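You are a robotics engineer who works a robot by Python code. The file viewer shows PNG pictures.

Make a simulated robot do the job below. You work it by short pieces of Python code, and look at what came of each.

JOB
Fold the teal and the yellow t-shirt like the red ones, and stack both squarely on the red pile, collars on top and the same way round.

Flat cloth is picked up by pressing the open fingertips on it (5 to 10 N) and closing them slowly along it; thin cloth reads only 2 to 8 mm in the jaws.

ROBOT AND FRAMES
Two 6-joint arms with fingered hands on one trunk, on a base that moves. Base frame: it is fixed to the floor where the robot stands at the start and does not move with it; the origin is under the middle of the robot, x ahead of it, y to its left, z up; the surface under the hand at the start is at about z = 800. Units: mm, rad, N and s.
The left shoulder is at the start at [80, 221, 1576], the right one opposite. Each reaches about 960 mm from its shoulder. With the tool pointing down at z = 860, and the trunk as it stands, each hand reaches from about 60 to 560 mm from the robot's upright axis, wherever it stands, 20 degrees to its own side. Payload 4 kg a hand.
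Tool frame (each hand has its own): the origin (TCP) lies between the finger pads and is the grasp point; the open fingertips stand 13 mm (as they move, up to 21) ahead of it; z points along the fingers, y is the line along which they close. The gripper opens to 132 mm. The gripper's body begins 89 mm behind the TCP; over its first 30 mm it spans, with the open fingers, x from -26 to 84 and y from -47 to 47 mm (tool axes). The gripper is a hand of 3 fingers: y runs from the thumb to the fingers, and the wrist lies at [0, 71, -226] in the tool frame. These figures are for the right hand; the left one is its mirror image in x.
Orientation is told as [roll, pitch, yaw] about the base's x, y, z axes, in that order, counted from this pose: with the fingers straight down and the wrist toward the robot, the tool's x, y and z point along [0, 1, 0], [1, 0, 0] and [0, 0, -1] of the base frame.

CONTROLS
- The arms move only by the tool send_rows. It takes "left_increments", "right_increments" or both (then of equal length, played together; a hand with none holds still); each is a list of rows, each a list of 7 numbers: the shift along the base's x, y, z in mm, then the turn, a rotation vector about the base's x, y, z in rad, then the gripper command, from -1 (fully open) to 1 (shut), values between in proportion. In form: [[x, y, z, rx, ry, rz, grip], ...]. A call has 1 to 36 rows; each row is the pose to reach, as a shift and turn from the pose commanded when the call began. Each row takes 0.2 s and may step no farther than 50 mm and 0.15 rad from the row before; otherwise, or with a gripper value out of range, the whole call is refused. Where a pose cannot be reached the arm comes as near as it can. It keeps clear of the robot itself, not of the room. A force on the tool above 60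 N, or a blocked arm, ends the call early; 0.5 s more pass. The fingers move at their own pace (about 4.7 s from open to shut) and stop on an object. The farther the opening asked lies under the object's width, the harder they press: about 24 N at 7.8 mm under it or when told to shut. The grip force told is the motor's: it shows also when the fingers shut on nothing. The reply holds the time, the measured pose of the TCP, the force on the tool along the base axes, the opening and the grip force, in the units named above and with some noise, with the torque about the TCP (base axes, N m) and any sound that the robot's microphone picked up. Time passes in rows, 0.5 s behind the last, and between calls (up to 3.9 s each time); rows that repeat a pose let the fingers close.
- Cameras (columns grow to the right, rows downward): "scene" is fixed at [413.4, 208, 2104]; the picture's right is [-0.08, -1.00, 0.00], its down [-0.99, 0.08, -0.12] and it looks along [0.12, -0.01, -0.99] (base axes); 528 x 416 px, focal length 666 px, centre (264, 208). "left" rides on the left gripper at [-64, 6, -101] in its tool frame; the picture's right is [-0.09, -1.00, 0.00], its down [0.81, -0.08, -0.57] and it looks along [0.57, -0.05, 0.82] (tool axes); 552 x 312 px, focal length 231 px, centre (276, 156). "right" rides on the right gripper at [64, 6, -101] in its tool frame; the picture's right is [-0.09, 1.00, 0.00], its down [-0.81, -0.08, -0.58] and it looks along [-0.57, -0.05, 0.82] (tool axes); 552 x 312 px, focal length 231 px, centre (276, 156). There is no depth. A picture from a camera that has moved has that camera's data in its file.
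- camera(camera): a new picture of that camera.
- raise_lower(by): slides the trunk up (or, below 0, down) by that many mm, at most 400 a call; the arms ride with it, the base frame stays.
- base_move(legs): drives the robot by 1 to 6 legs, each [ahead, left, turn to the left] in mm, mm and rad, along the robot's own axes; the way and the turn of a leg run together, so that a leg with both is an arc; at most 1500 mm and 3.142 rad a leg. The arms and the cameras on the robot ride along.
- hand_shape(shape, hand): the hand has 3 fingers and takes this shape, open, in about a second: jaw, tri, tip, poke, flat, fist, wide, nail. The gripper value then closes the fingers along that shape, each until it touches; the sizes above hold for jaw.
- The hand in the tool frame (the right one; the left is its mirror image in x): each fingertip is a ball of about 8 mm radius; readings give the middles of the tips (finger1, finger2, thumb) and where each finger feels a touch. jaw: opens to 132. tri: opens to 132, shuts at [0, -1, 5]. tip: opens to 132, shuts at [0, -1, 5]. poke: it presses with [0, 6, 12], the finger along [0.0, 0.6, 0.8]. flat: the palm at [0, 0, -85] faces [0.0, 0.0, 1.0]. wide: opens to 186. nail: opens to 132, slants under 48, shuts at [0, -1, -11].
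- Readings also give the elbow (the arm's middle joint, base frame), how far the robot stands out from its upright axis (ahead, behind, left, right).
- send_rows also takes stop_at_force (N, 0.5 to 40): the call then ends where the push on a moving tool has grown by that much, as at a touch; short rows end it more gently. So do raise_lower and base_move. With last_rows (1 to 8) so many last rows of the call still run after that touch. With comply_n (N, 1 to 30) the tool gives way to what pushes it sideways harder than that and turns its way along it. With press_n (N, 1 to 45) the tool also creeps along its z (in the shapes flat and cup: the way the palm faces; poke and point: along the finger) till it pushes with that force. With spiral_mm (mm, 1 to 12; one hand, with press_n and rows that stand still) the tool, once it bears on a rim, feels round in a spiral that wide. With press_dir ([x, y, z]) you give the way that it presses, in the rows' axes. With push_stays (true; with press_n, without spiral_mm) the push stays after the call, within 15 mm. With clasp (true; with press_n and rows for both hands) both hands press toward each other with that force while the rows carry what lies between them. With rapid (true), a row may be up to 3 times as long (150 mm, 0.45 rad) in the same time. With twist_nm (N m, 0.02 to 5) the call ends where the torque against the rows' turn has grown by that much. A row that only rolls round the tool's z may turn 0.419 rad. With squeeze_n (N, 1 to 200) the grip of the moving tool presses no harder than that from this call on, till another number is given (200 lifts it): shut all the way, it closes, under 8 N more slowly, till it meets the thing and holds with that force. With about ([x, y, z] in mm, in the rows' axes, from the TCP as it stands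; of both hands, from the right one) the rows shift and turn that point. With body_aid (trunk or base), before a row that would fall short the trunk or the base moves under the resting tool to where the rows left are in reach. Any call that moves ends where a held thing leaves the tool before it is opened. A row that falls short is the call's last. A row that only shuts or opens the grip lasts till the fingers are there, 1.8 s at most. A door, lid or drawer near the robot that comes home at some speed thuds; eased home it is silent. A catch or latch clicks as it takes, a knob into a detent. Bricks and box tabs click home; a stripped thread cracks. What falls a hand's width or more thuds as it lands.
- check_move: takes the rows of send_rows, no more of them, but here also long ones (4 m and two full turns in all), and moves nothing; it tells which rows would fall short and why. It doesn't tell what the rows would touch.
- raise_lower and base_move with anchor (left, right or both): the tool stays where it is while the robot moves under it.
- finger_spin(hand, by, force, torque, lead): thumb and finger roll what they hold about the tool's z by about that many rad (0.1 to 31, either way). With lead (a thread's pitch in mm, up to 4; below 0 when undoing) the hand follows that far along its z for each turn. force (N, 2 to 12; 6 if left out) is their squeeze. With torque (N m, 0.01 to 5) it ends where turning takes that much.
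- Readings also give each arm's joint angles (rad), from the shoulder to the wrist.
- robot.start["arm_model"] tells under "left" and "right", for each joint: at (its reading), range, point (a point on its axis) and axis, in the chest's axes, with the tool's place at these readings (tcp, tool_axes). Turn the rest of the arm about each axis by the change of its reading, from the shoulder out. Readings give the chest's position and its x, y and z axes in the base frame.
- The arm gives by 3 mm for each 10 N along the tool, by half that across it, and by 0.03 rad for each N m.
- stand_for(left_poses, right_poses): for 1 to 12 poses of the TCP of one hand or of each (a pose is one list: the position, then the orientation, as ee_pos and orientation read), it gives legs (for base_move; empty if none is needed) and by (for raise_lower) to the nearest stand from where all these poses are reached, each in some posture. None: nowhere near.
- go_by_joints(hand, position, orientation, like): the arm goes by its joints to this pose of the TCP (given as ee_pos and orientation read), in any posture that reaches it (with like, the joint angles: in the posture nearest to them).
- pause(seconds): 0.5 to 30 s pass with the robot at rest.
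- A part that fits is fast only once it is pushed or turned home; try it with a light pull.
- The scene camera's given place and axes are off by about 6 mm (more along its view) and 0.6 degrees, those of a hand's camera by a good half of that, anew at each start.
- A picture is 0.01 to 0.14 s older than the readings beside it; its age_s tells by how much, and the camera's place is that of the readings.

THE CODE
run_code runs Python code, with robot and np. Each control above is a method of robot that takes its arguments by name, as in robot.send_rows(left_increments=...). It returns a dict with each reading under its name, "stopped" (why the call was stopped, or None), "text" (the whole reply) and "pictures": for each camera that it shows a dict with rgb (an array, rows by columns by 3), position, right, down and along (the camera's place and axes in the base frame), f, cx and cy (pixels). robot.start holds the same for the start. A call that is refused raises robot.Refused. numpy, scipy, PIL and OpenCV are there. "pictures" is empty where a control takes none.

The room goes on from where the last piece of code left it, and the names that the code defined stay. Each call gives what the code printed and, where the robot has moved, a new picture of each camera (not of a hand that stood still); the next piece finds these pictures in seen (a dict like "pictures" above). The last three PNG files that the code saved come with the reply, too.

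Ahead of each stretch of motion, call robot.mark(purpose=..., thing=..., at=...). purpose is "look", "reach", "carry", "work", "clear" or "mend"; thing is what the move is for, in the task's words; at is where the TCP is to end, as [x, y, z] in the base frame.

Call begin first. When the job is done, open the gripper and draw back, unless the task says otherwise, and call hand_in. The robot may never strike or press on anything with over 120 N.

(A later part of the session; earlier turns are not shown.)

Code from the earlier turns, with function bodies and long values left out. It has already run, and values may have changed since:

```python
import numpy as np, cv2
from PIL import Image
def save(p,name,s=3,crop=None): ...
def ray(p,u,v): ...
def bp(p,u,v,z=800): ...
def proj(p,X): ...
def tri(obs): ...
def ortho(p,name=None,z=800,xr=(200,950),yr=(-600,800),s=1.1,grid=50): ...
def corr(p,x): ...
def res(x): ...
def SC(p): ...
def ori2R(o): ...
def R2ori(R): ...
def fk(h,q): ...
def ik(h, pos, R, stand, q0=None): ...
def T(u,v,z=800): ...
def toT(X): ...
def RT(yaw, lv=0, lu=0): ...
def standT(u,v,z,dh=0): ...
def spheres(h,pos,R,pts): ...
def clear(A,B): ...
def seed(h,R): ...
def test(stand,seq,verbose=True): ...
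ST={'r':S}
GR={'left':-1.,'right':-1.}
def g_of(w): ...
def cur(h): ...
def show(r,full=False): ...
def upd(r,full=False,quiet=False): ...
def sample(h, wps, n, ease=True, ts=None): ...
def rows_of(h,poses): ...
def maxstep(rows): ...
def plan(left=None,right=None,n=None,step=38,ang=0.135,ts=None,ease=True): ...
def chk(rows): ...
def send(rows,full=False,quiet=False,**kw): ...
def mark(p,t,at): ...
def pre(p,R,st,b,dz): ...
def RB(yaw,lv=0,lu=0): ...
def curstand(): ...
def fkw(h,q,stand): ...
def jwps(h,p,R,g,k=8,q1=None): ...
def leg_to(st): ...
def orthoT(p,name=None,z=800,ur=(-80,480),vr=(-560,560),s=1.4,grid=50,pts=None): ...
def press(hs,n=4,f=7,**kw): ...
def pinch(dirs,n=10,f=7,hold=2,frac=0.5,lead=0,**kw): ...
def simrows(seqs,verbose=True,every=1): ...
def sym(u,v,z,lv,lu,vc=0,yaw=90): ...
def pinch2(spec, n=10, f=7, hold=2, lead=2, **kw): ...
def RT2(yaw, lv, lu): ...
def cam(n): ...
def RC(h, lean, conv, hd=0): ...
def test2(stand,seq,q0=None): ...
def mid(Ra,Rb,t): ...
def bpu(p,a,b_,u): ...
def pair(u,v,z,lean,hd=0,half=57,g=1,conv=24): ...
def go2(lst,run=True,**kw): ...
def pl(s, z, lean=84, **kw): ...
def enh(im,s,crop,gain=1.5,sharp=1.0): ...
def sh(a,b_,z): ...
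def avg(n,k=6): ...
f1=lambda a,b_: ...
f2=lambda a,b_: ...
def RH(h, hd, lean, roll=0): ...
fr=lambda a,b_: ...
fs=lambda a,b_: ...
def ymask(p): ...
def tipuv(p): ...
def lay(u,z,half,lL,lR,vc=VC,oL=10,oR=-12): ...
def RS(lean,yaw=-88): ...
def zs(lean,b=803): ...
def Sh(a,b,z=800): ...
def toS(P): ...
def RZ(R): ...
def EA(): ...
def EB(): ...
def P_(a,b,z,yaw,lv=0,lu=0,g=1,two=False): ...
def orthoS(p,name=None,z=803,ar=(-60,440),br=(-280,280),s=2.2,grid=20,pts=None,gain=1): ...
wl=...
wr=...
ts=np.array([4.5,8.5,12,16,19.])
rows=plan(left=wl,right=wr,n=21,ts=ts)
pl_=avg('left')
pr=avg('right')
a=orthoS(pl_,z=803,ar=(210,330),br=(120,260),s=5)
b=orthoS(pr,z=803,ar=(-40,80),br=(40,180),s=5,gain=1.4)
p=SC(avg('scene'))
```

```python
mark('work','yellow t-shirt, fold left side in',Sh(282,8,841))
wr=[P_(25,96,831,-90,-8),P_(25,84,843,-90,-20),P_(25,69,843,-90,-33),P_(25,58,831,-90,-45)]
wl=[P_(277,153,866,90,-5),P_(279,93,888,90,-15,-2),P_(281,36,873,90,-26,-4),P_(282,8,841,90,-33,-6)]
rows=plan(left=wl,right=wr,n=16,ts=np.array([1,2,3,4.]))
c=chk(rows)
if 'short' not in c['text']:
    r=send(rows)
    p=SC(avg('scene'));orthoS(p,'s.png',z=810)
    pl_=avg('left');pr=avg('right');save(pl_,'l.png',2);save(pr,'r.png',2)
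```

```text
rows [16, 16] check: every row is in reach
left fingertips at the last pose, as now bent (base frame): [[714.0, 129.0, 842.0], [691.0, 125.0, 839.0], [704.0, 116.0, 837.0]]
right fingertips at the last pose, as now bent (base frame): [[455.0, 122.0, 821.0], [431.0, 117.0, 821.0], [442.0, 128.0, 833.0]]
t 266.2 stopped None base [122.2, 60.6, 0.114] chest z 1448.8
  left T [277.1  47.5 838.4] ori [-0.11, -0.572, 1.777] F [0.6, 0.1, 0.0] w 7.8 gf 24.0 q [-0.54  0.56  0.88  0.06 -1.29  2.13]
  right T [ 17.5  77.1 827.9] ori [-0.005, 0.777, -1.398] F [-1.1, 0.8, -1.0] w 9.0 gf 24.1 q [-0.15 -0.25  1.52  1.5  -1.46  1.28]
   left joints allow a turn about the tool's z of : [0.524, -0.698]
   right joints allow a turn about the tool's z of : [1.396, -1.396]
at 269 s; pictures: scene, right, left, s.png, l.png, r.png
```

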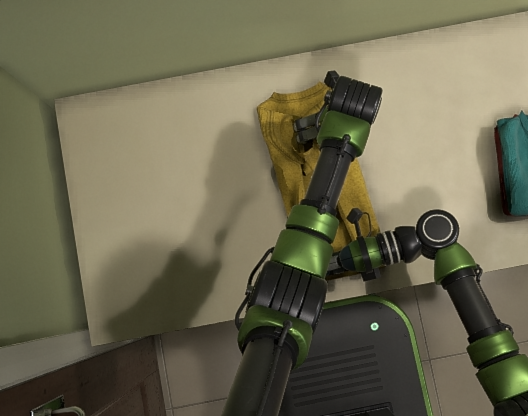

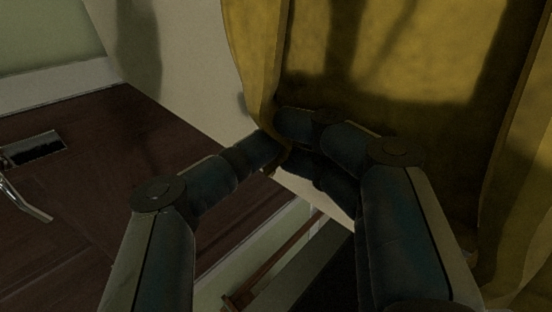

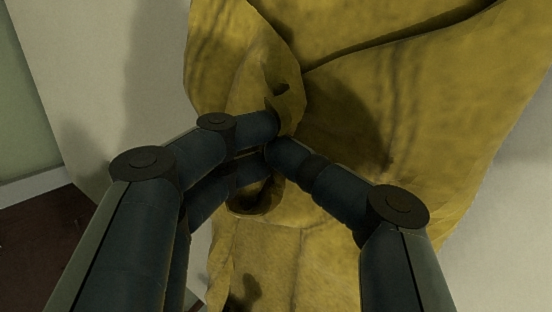

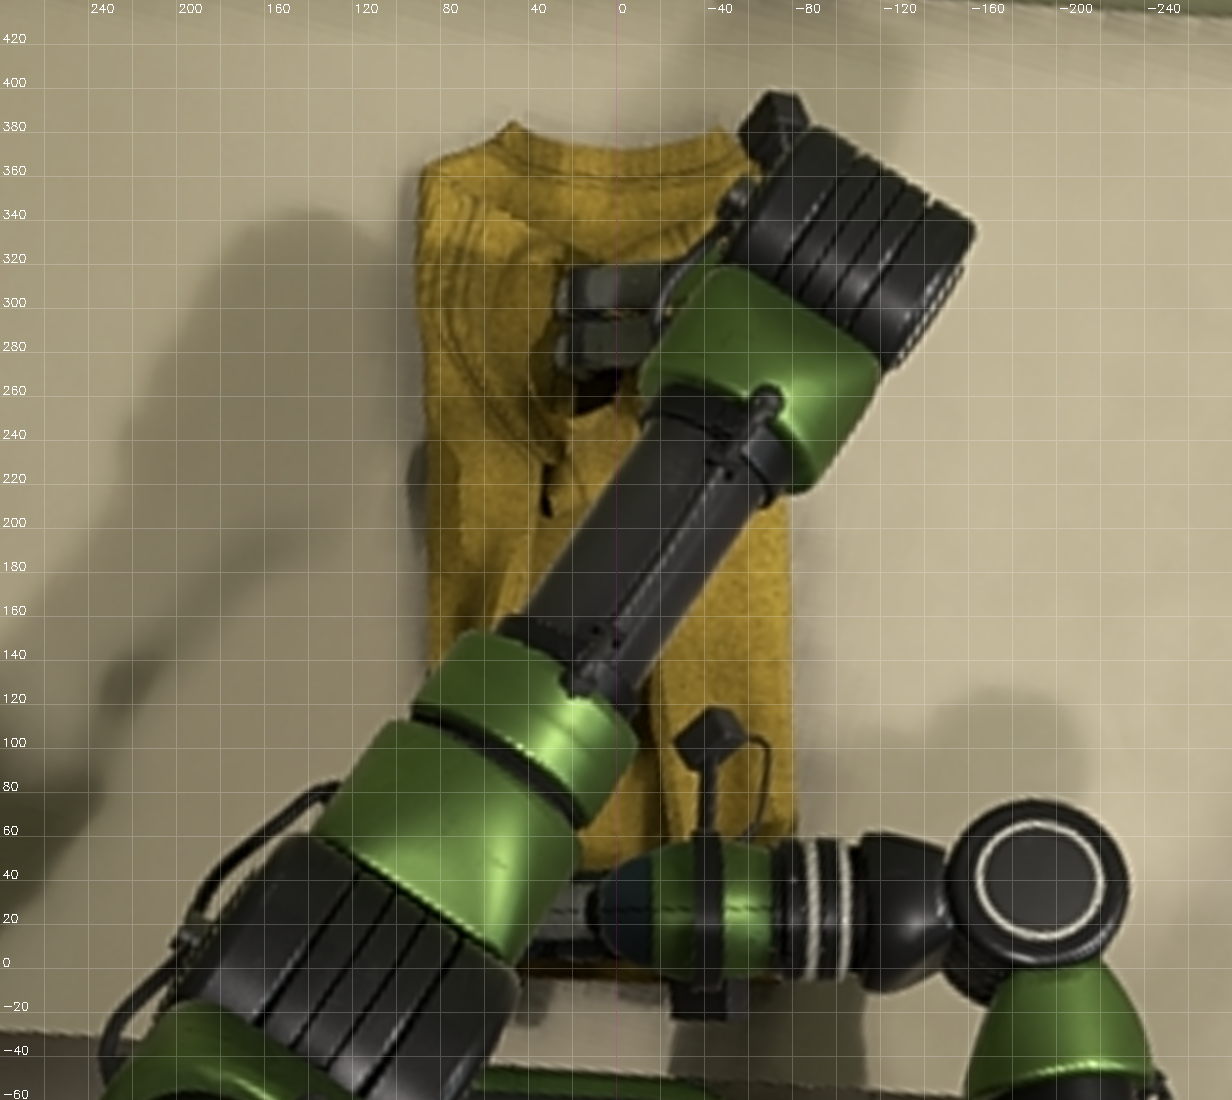

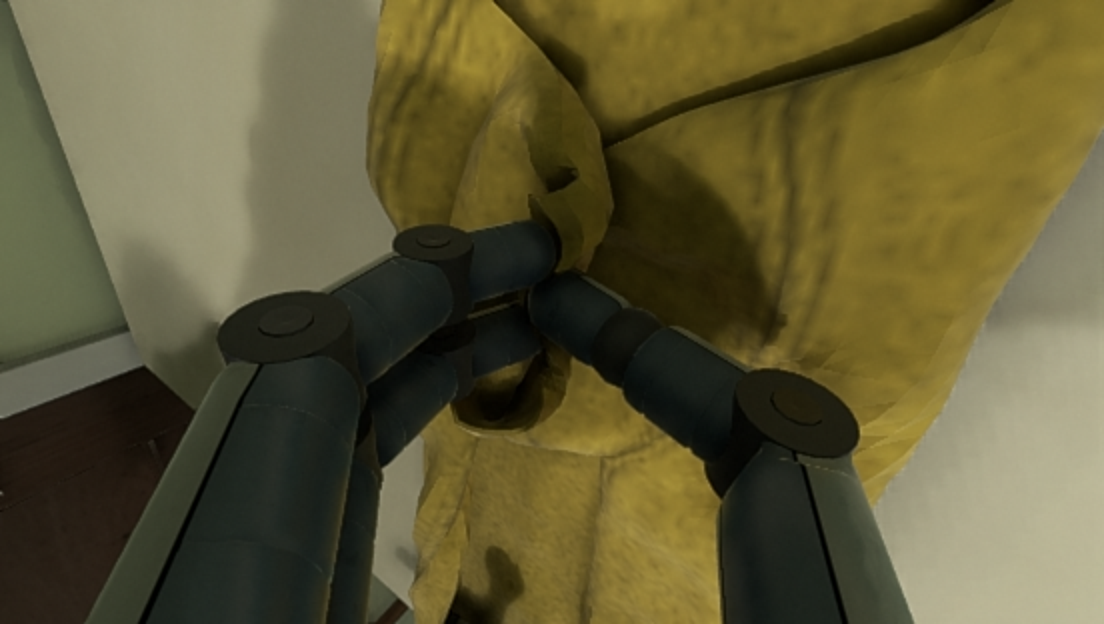

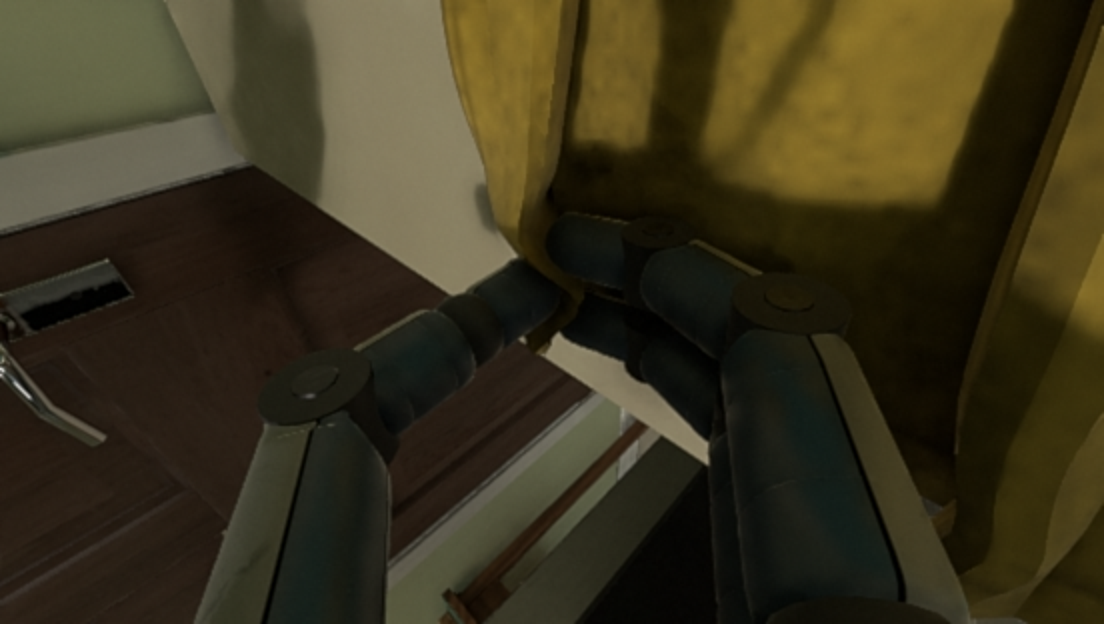

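```python
mark('clear','yellow t-shirt, left flap',Sh(274,-66,839))
wr=[P_(24,51,830,-90,-45,g=1),P_(24,49,830,-90,-45,g=g_of(22)),P_(24,29,840,-90,-45,g=g_of(30)),P_(45,-45,885,-90,-30,g=g_of(34))]
wl=[P_(278,-4,840,90,-28,-5,g=1),P_(277,-7,840,90,-16,-4,g=g_of(24)),P_(276,-13,840,90,4,-1,g=g_of(46)),P_(275,-72,838,90,10,g=g_of(50))]
rows=plan(left=wl,right=wr,n=17,ts=np.array([2,6,10,17.]),ease=False)
c=chk(rows)
if 'short' not in c['text']:
    r=send(rows)
    p=SC(avg('scene'));orthoS(p,'s.png',z=810)
    save(avg('left'),'l.png',2);save(avg('right'),'r.png',2)
```

```text
rows [17, 17] check: every row is in reach
left fingertips at the last pose, as now bent (base frame): [[722.0, 48.0, 834.0], [699.0, 44.0, 834.0], [712.0, 36.0, 839.0]]
right fingertips at the last pose, as now bent (base frame): [[493.0, 25.0, 879.0], [469.0, 20.0, 878.0], [479.0, 34.0, 887.0]]
t 272.9 stopped None base [122.2, 60.6, 0.114] chest z 1448.8
  left T [276.5 -33.1 837.4] ori [-0.005, 0.169, 1.75] F [0.9, -0.1, -0.5] w 47.7 gf 0.1 q [-0.38  0.45  1.    0.85 -1.15  1.78]
  right T [ 45.2 -21.4 884.9] ori [0.0, 0.529, -1.396] F [-0.3, 0.5, -1.9] w 32.7 gf 0.0 q [ 0.09 -0.26  1.85  1.23 -1.72  1.53]
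   left joints allow a turn about the tool's z of : [1.047, -0.873]
   right joints allow a turn about the tool's z of : [1.396, -0.524]
at 273 s; pictures: scene, right, left, s.png, l.png, r.png
```

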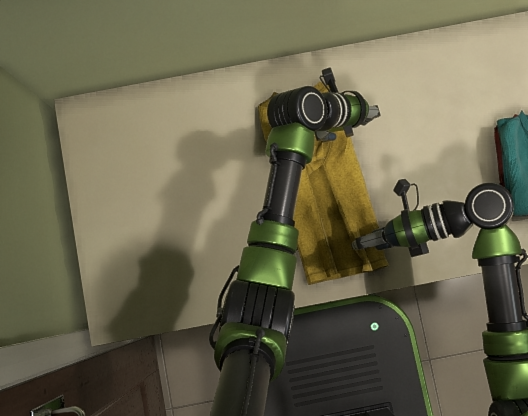

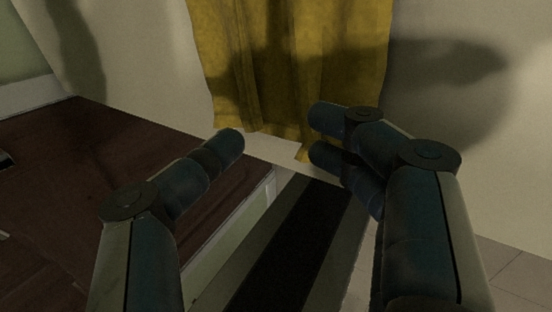

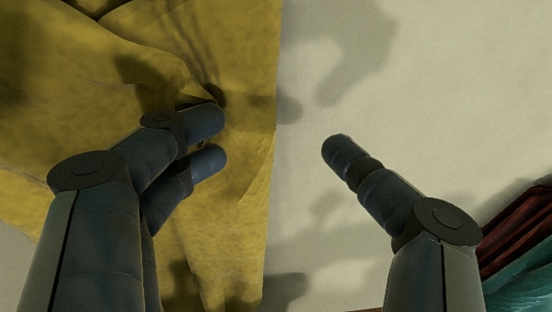

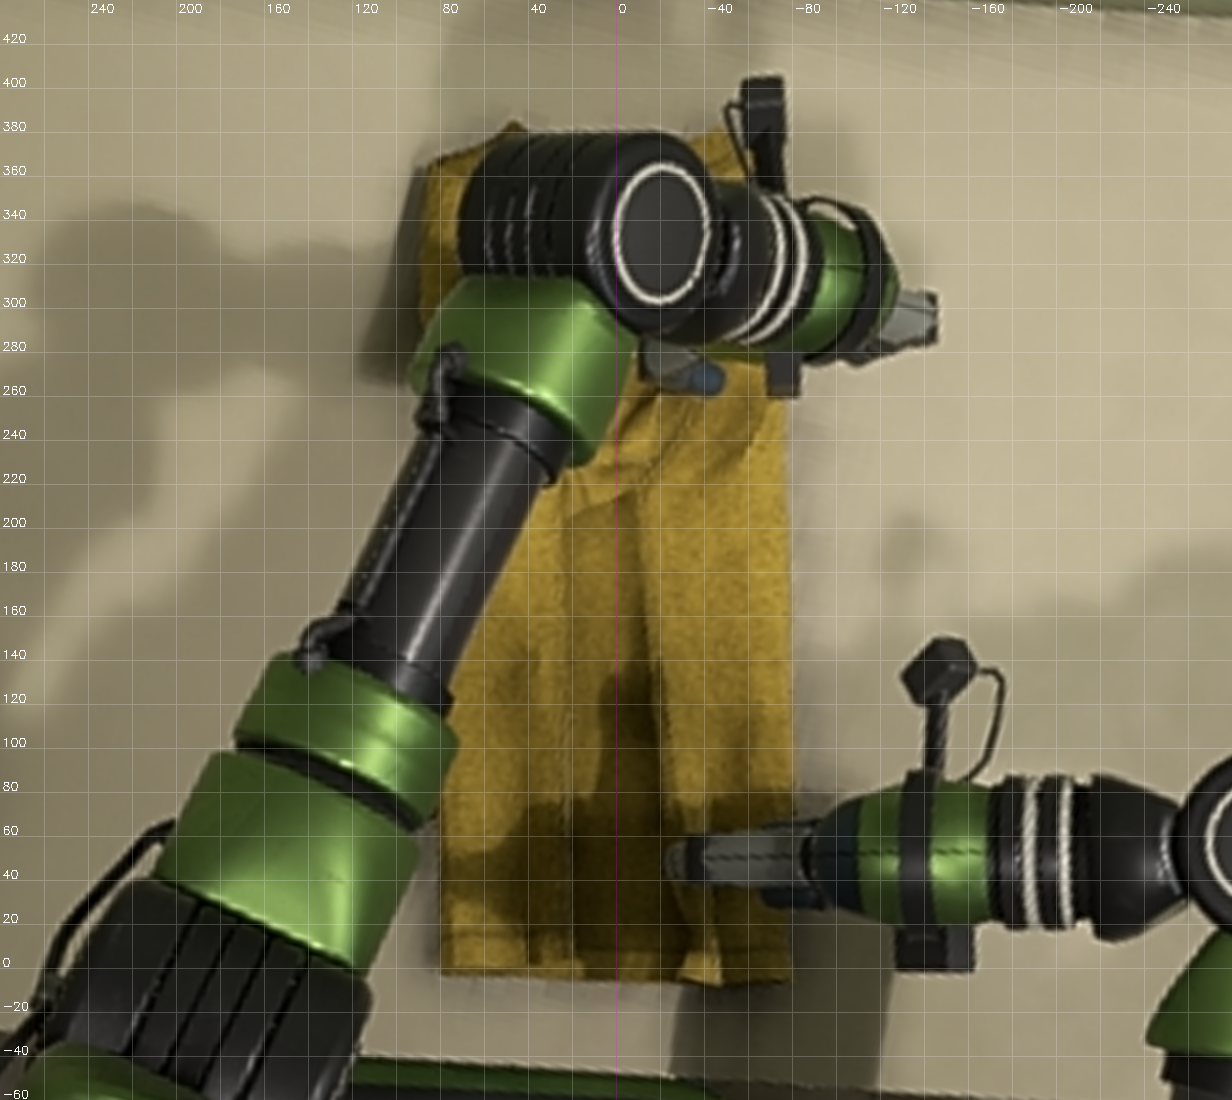

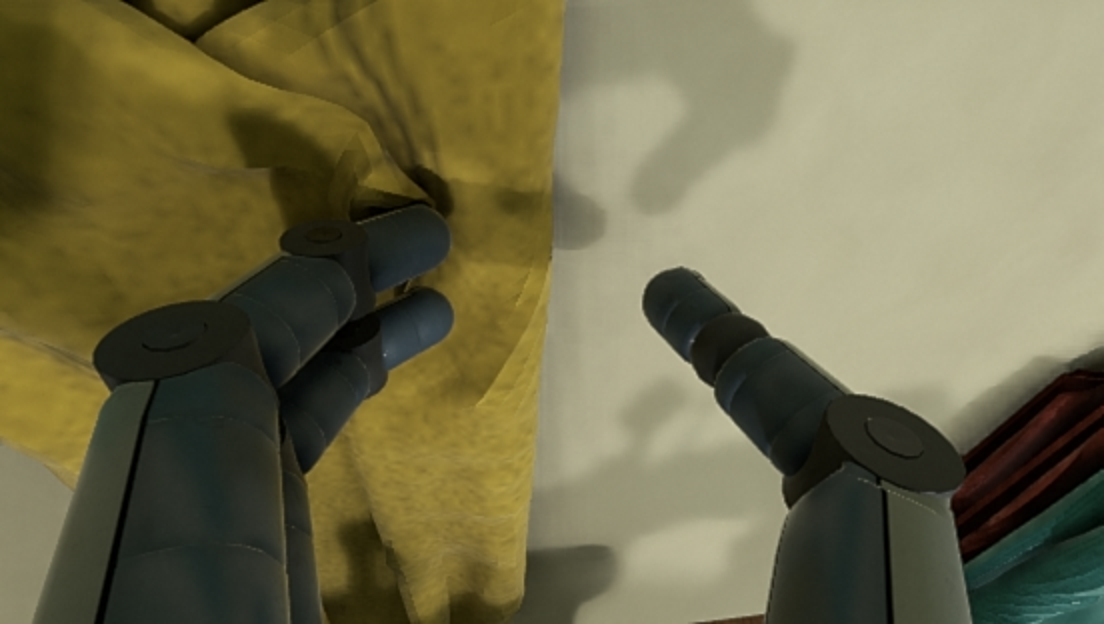

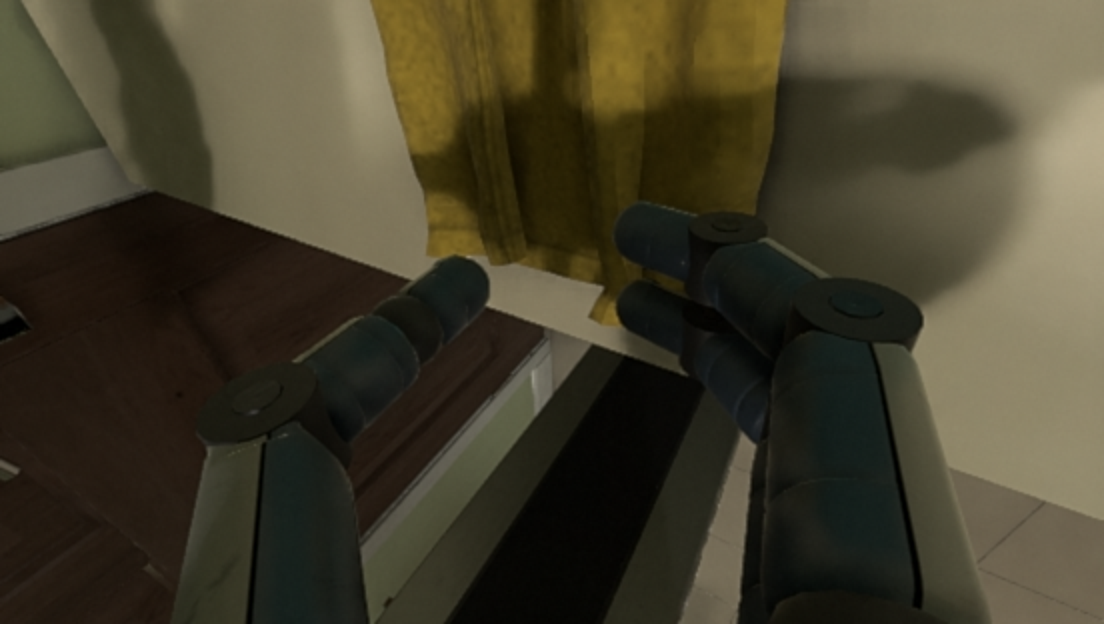

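```python
wl=[P_(280,-62,868,90,10,-2,g=g_of(46)),P_(312,38,888,84,9,-7,g=g_of(36)),P_(338,71,868,79,7,-10,g=g_of(29))]
wr=[P_(75,-68,895,-90,-27,-1,g=g_of(34)),P_(215,-88,902,-85,-17,-6,g=g_of(31)),P_(338,-57,868,-79,-7,-10,g=g_of(29))]
ts=np.array([1.2,5,9.])
rows=plan(left=wl,right=wr,n=14,ts=ts);print({h:maxstep(v) for h,v in rows.items()})
c=chk(rows)
simrows([{'left':a,'right':b} for a,b in zip(sample('left',wl,14,True,ts),sample('right',wr,14,True,ts))],every=1)
```

```text
{'left': (np.float64(27.821128824622203), np.float64(0.03028666649662268)), 'right': (np.float64(31.9890219344077), np.float64(0.04696077562565065))}
rows [14, 14] check: every row is in reach
left fingertips at the last pose, as now bent (base frame): [[762.0, 223.0, 862.0], [739.0, 223.0, 859.0], [748.0, 157.0, 868.0]]
right fingertips at the last pose, as now bent (base frame): [[792.0, 47.0, 863.0], [770.0, 39.0, 859.0], [762.0, 90.0, 866.0]]
0  l e=0 q=[-0.39  0.45  1.01  0.85 -1.15  1.78] wall=92 wr=[ 267.   75. 1052.] r e=0 q=[ 0.1  -0.26  1.85  1.22 -1.73  1.53] wall=314 wr=[  60. -198. 1047.] clr 107
1  l e=0 q=[-0.38  0.43  1.07  0.83 -1.18  1.81] wall=92 wr=[ 266.   78. 1065.] r e=0 q=[ 0.12 -0.23  1.85  1.2  -1.76  1.54] wall=304 wr=[  69. -205. 1055.] clr 102
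2  l e=0 q=[-0.37  0.41  1.14  0.82 -1.21  1.82] wall=91 wr=[ 266.   86. 1079.] r e=0 q=[ 0.13 -0.18  1.84  1.17 -1.77  1.56] wall=285 wr=[  87. -208. 1065.] clr 93
3  l e=0 q=[-0.34  0.4   1.18  0.82 -1.26  1.79] wall=88 wr=[ 268.  102. 1086.] r e=0 q=[ 0.11 -0.12  1.8   1.14 -1.76  1.56] wall=259 wr=[ 112. -204. 1073.] clr 85
4  l e=0 q=[-0.29  0.38  1.22  0.82 -1.31  1.75] wall=84 wr=[ 271.  126. 1092.] r e=0 q=[ 0.09 -0.05  1.75  1.1  -1.76  1.55] wall=230 wr=[ 140. -200. 1081.] clr 86
5  l e=0 q=[-0.24  0.37  1.25  0.82 -1.36  1.7 ] wall=80 wr=[ 274.  152. 1096.] r e=0 q=[ 0.07  0.03  1.68  1.07 -1.75  1.53] wall=201 wr=[ 169. -196. 1088.] clr 96
6  l e=0 q=[-0.2   0.37  1.27  0.82 -1.4   1.65] wall=76 wr=[ 277.  174. 1099.] r e=0 q=[ 0.06  0.1   1.61  1.03 -1.74  1.51] wall=173 wr=[ 196. -191. 1093.] clr 104
7  l e=0 q=[-0.17  0.37  1.26  0.82 -1.42  1.61] wall=73 wr=[ 280.  186. 1099.] r e=0 q=[ 0.04  0.17  1.55  0.99 -1.72  1.48] wall=148 wr=[ 220. -185. 1098.] clr 103
8  l e=0 q=[-0.16  0.38  1.25  0.82 -1.44  1.57] wall=70 wr=[ 284.  194. 1099.] r e=0 q=[ 0.02  0.23  1.46  0.95 -1.7   1.45] wall=124 wr=[ 244. -175. 1100.] clr 100
9  l e=0 q=[-0.14  0.39  1.23  0.81 -1.44  1.53] wall=66 wr=[ 288.  202. 1096.] r e=0 q=[-0.01  0.3   1.37  0.91 -1.66  1.42] wall=101 wr=[ 267. -160. 1098.] clr 94
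10  l e=0 q=[-0.13  0.4   1.2   0.81 -1.44  1.49] wall=62 wr=[ 292.  207. 1092.] r e=0 q=[-0.05  0.36  1.26  0.87 -1.61  1.37] wall=79 wr=[ 288. -143. 1093.] clr 85
11  l e=0 q=[-0.13  0.41  1.17  0.8  -1.44  1.46] wall=59 wr=[ 295.  209. 1087.] r e=0 q=[-0.08  0.43  1.15  0.83 -1.56  1.34] wall=61 wr=[ 306. -126. 1088.] clr 75
12  l e=0 q=[-0.13  0.42  1.15  0.8  -1.43  1.44] wall=57 wr=[ 297.  209. 1084.] r e=0 q=[-0.09  0.47  1.07  0.81 -1.52  1.31] wall=50 wr=[ 317. -115. 1084.] clr 68
13  l e=0 q=[-0.13  0.42  1.14  0.8  -1.43  1.43] wall=57 wr=[ 298.  208. 1082.] r e=0 q=[-0.1   0.48  1.05  0.81 -1.51  1.3 ] wall=47 wr=[ 320. -112. 1082.] clr 65
at 273 s; pictures: scene
```

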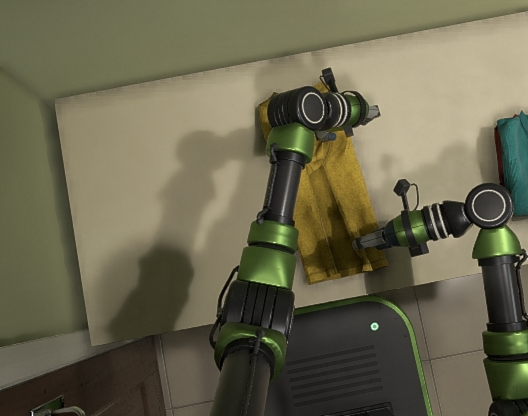

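```python
mark('reach','yellow t-shirt, shoulders',Sh(338,71,868))
send(rows,quiet=True)
r=upd(robot.raise_lower(by=-69,anchor='both'))
st=standT(-362,2,1380,4);print(leg_to(st))
if not r['stopped']:
    r=upd(robot.base_move(legs=[leg_to(st)],anchor='both'))
print(toS(cur('left')[0]),toS(cur('right')[0]))
p=SC(avg('scene'));orthoS(p,'s.png',z=810)
pl_=avg('left');pr=avg('right')
a=orthoS(pl_,z=812,ar=(230,400),br=(-30,130),s=4.4);b=orthoS(pr,z=812,ar=(230,400),br=(-120,40),s=4.4)
Image.fromarray(np.hstack([a,b])).save('h.png')
```

```text
t 278.3 stopped None base [122.2, 60.6, 0.114] chest z 1380.0
  left T [329.2 113.7 868.6] ori [-0.192, 0.087, 1.543] F [1.1, -0.5, 0.0] w 30.9 gf 0.1 q [-0.12  0.41  1.36  0.79 -1.58  1.58]
  right T [338.  -14.2 868.1] ori [0.197, 0.089, -1.196] F [0.4, 0.8, -1.3] w 29.7 gf 0.0 q [-0.1   0.47  1.28  0.81 -1.66  1.45]
[-54.773494793325064, -46.52156751005144, 0.06053292519943297]
t 280.5 stopped None base [72.7, 7.5, 0.167] chest z 1380.2
  left T [329.2 112.8 868.1] ori [-0.189, 0.091, 1.546] F [1.0, -0.9, 0.0] w 30.9 gf 0.1 q [-0.1   0.61  1.03  0.8  -1.55  1.43]
  right T [337.9 -15.3 867.4] ori [0.192, 0.087, -1.192] F [-0.4, 1.1, 0.3] w 29.7 gf 0.0 q [-0.11  0.62  1.03  0.8  -1.55  1.43]
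[337.895  69.908 868.1  ] [337.594 -58.491 867.4  ]
at 281 s; pictures: scene, right, left, s.png, h.png
```

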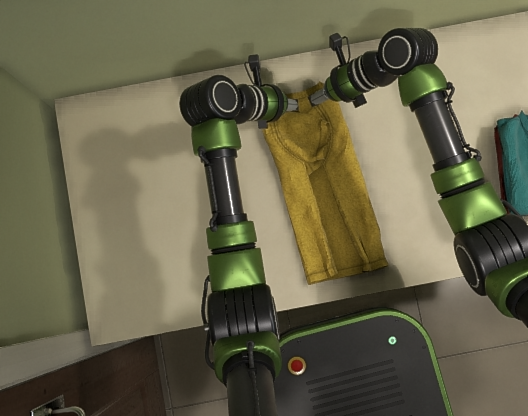

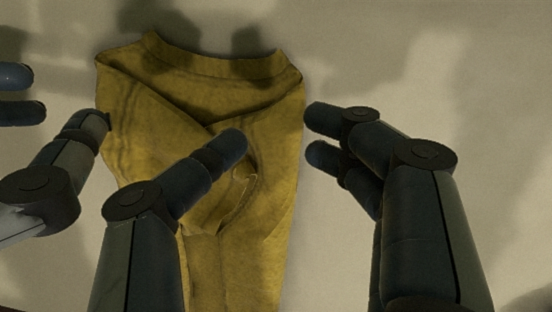

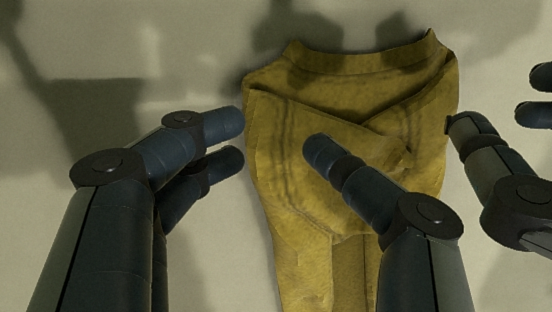

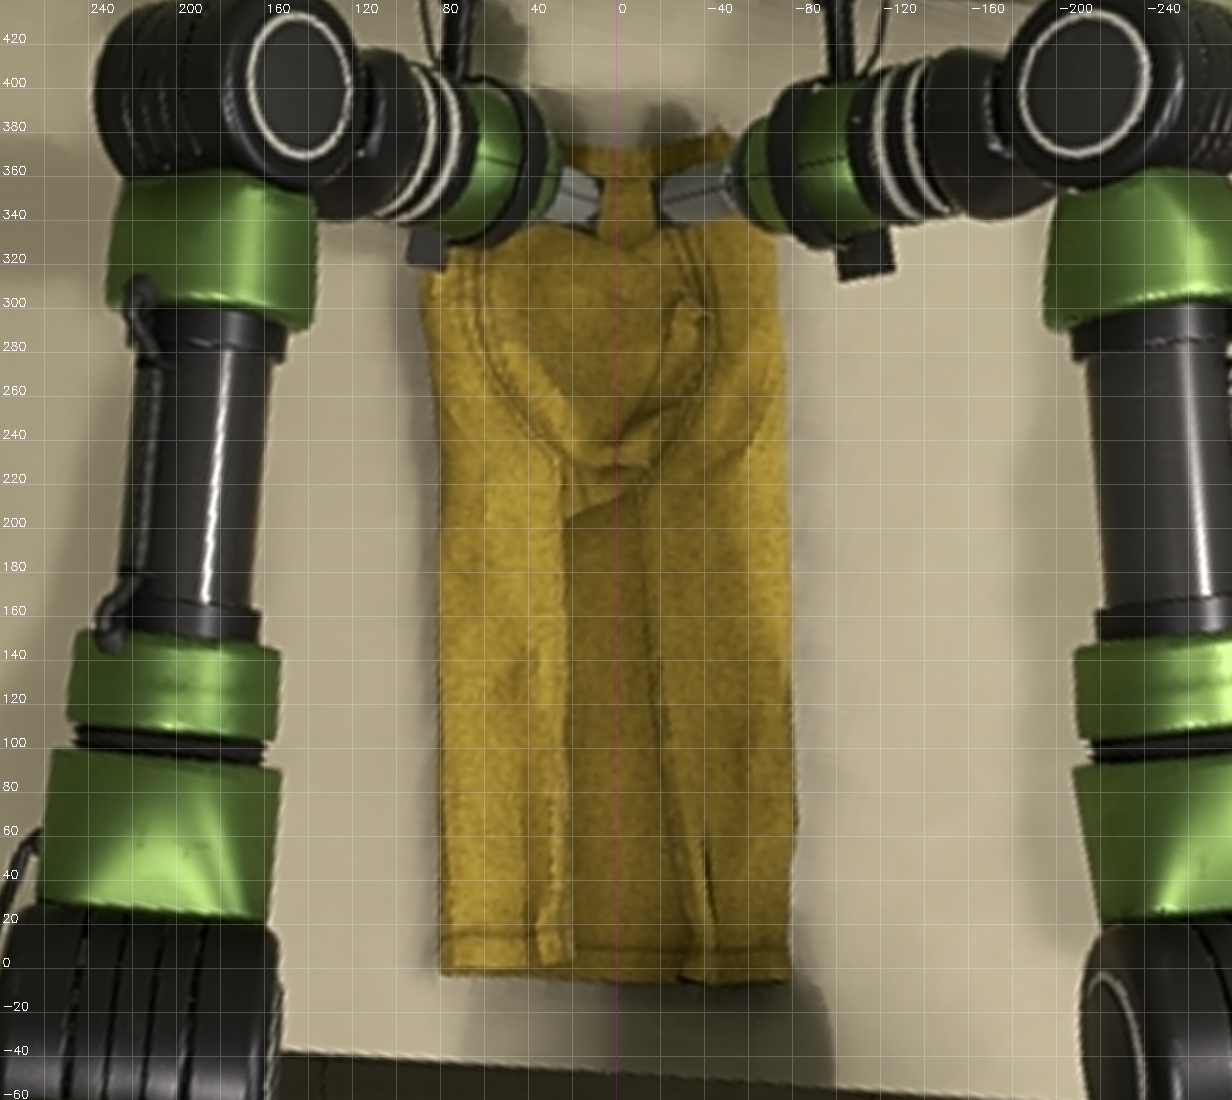

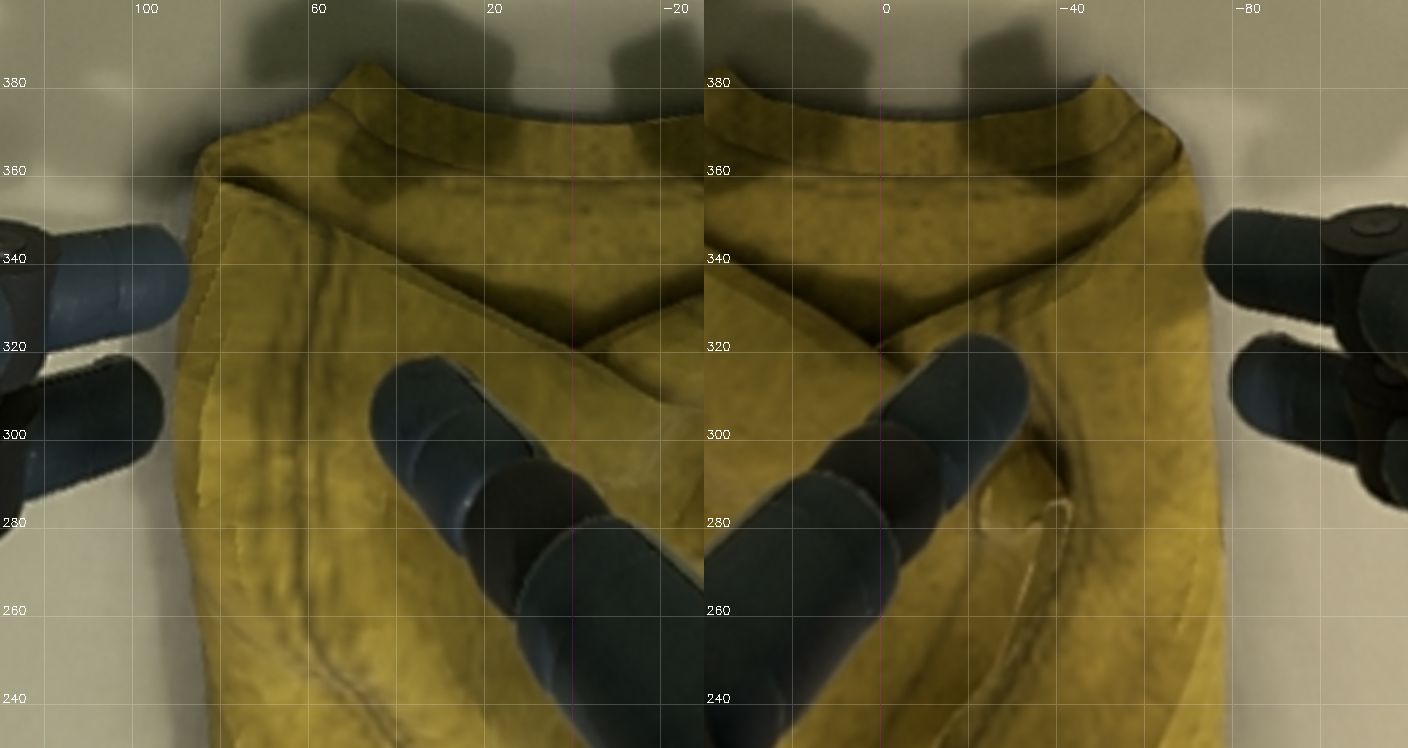

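```python
d=np.radians
send(plan(left=[P_(338,68.5,825,79,5,-8,g=g_of(28))],right=[P_(338,-54,825,-79,-5,-8,g=g_of(28))],n=5),quiet=True,stop_at_force=12)
print(ST['r']['stopped'],ST['r']['left_wrist_force'],ST['r']['right_wrist_force'])
mark('work','yellow t-shirt, pinch shoulders',Sh(339,63,816))
r=pinch2({'left':(-EB()*5,EA()*d(2)+EB()*d(1),EA()*d(2)),'right':(EB()*5,-EA()*d(2)+EB()*d(1),-EA()*d(2))},n=9,f=8,lead=5)
print(toS(cur('left')[0]),toS(cur('right')[0]))
p=SC(avg('scene'));orthoS(p,'s.png',z=810)
```

```text
None [1.1, -0.7, 0.4] [-0.6, 1.1, -0.3]
t 286.6 stopped None base [72.7, 7.5, 0.167] chest z 1380.3
  left T [331.7 105.6 813.4] ori [-0.126, -0.011, 1.548] F [0.3, 2.8, 8.0] w 10.5 gf 24.3 q [-0.14  0.72  0.72  0.7  -1.4   1.36]
  right T [339.8  -5.4 813.2] ori [0.126, -0.005, -1.197] F [0.3, -1.3, 8.1] w 13.5 gf 23.8 q [-0.16  0.73  0.69  0.71 -1.39  1.36]
   left_mean force : [0.29, 2.31, 7.92]
   left_touch : [None, [15.9, 5.8, 10.5], None]
   right_mean force : [0.29, -1.57, 7.76]
   right_touch : [None, [-16.1, 9.1, 11.6], None]
   left joints allow a turn about the tool's z of : [0.349, -1.396]
   right joints allow a turn about the tool's z of : [1.396, -0.349]
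[339.848  62.557 813.4  ] [340.217 -48.799 813.2  ]
at 287 s; pictures: scene, right, left, s.png
```

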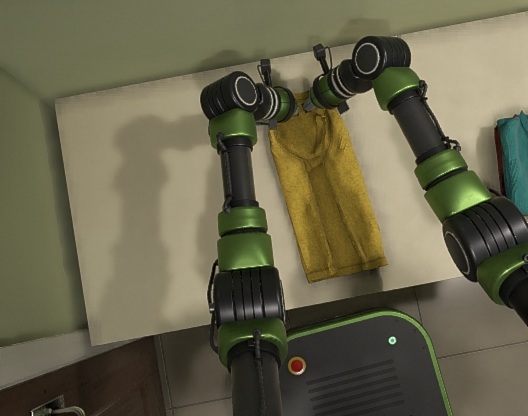

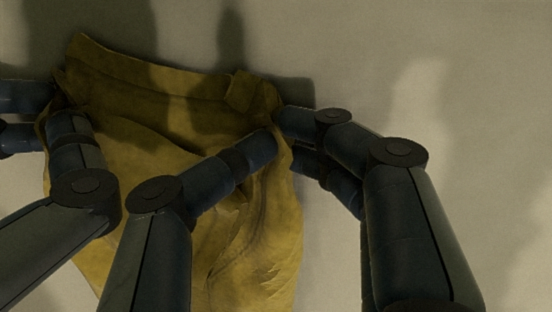

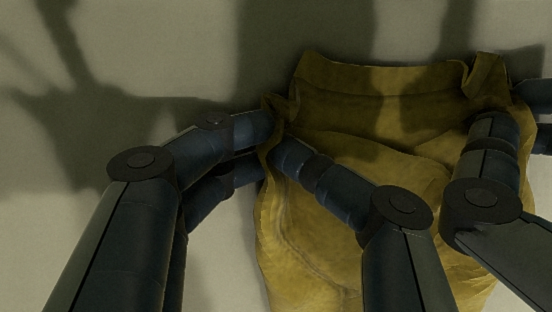

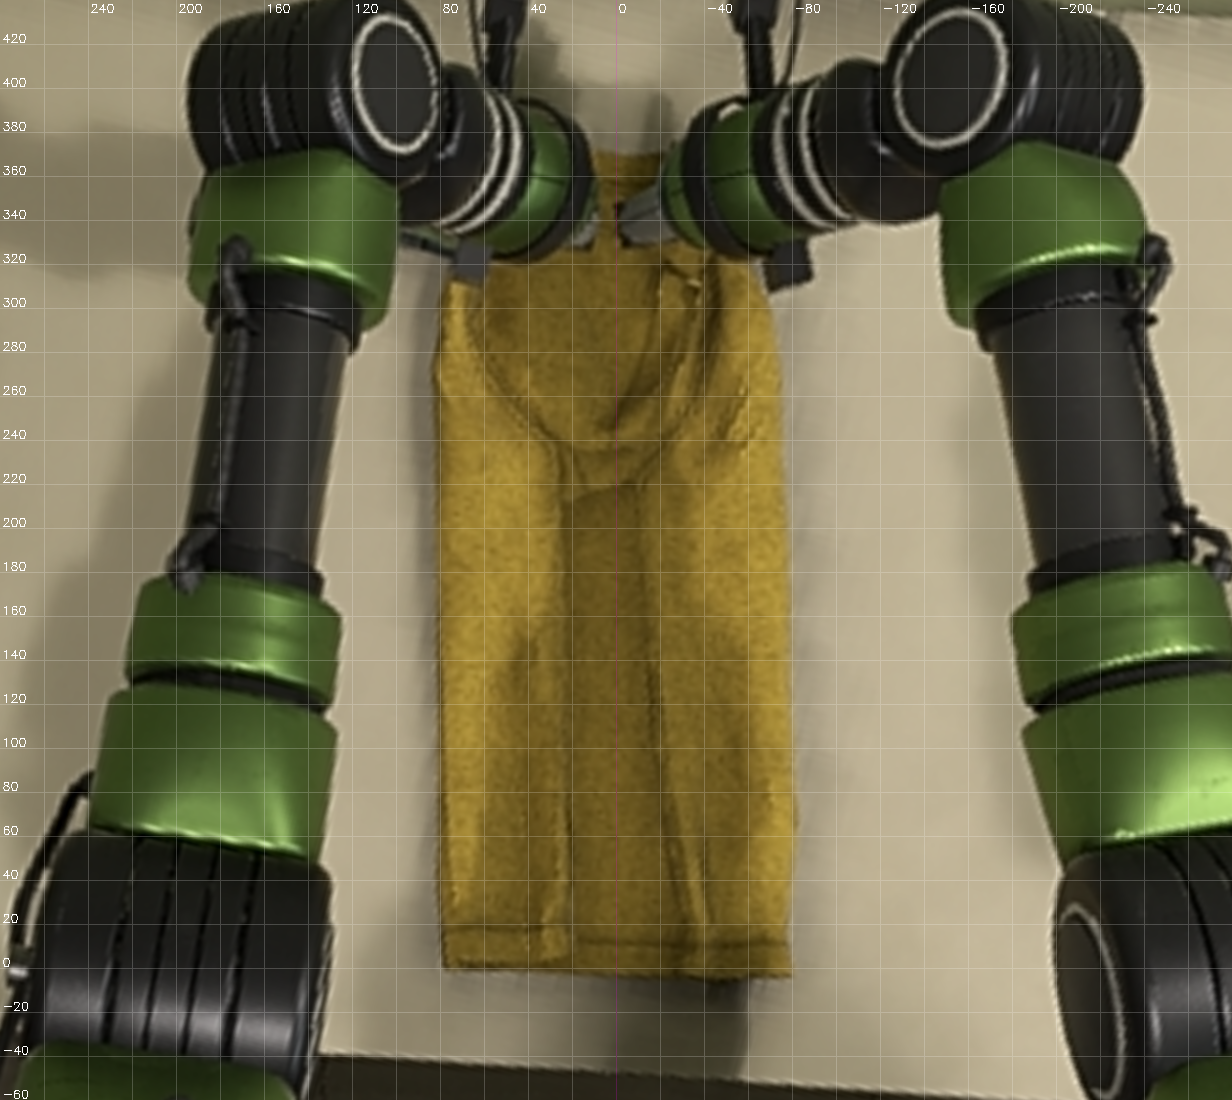

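```python
mark('work','yellow t-shirt, fold in half',Sh(112,56,866))
pts=[(333,850,3,-12,7),(287,912,5,-28,6),(208,944,6,-54,4),(158,912,6,-75,2),(112,868,6,-84,1)]
wl=[P_(a,vc+56,z,80,lv,lu,two=True) for a,z,lv,lu,vc in pts]
wr=[P_(a,vc-56,z,-80,-lv,lu,two=True) for a,z,lv,lu,vc in pts]
rows=plan(left=wl,right=wr,n=22);print({h:maxstep(v) for h,v in rows.items()})
simrows([{'left':a,'right':b} for a,b in zip(sample('left',wl,22),sample('right',wr,22))],every=3)
c=chk(rows)
if 'short' not in c['text']:
    r=send(rows)
    p=SC(avg('scene'));orthoS(p,'s.png',z=815,ar=(-60,300),br=(-180,180),s=3)
    save(avg('left'),'l.png',2);save(avg('right'),'r.png',2)
```

```text
{'left': (np.float64(24.329920768321763), np.float64(0.08172628714796303)), 'right': (np.float64(24.324597265936653), np.float64(0.08177623866681101))}
0  l e=0 q=[-0.14  0.71  0.73  0.71 -1.4   1.37] wall=49 wr=[ 311.  178. 1041.] r e=0 q=[-0.16  0.73  0.69  0.71 -1.39  1.35] wall=41 wr=[ 329.  -81. 1040.] clr 26
3  l e=0 q=[-0.14  0.55  1.1   0.72 -1.48  1.44] wall=70 wr=[ 278.  185. 1075.] r e=0 q=[-0.15  0.57  1.08  0.72 -1.47  1.44] wall=62 wr=[ 297.  -91. 1074.] clr 34
6  l e=0 q=[-0.15  0.3   1.6   0.71 -1.48  1.45] wall=140 wr=[ 186.  184. 1111.] r e=0 q=[-0.16  0.31  1.59  0.71 -1.48  1.45] wall=132 wr=[ 206. -105. 1111.] clr 41
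9  l e=0 q=[-0.18  0.07  1.89  0.69 -1.33  1.34] wall=194 wr=[  97.  179. 1107.] r e=0 q=[-0.19  0.08  1.88  0.69 -1.34  1.33] wall=186 wr=[ 118. -114. 1107.] clr 43
12  l e=0 q=[-0.23 -0.15  2.04  0.7  -1.08  1.14] wall=235 wr=[  19.  174. 1078.] r e=0 q=[-0.23 -0.14  2.04  0.72 -1.09  1.13] wall=227 wr=[  40. -123. 1077.] clr 45
15  l e=0 q=[-0.29 -0.32  2.    0.86 -0.73  0.78] wall=267 wr=[ -39.  169. 1012.] r e=0 q=[-0.27 -0.32  2.    0.88 -0.75  0.75] wall=259 wr=[ -19. -128. 1012.] clr 45
18  l e=0 q=[-0.37 -0.43  1.85  1.35 -0.44  0.13] wall=307 wr=[-93. 164. 936.] r e=0 q=[-0.33 -0.43  1.85  1.36 -0.49  0.11] wall=300 wr=[ -73. -133.  936.] clr 45
21  l e=0 q=[-0.41 -0.46  1.77  1.72 -0.39 -0.29] wall=327 wr=[-116.  162.  903.] r e=0 q=[-0.37 -0.46  1.77  1.69 -0.44 -0.27] wall=319 wr=[ -95. -135.  903.] clr 45
rows [22, 22] check: every row is in reach
left fingertips at the last pose, as now bent (base frame): [[533.0, 144.0, 877.0], [530.0, 148.0, 853.0], [529.0, 132.0, 863.0]]
right fingertips at the last pose, as now bent (base frame): [[554.0, 23.0, 877.0], [553.0, 17.0, 854.0], [545.0, 36.0, 863.0]]
t 293.5 stopped None base [72.7, 7.5, 0.167] chest z 1380.2
  left T [104.9  83.9 864.7] ori [-1.457, -0.162, 1.62] F [4.1, -0.5, -0.9] w 6.3 gf 10.8 q [-0.4  -0.45  1.76  1.7  -0.4  -0.27]
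  right T [112.3 -26.5 864.7] ori [1.463, -0.162, -1.274] F [-0.5, 2.5, -3.8] w 7.5 gf 10.4 q [-0.38 -0.45  1.76  1.7  -0.43 -0.29]
   left joints allow a turn about the tool's z of : [0.175, -0.698]
   right joints allow a turn about the tool's z of : [0.698, -4.712]
at 294 s; pictures: scene, right, left, s.png, l.png, r.png
```

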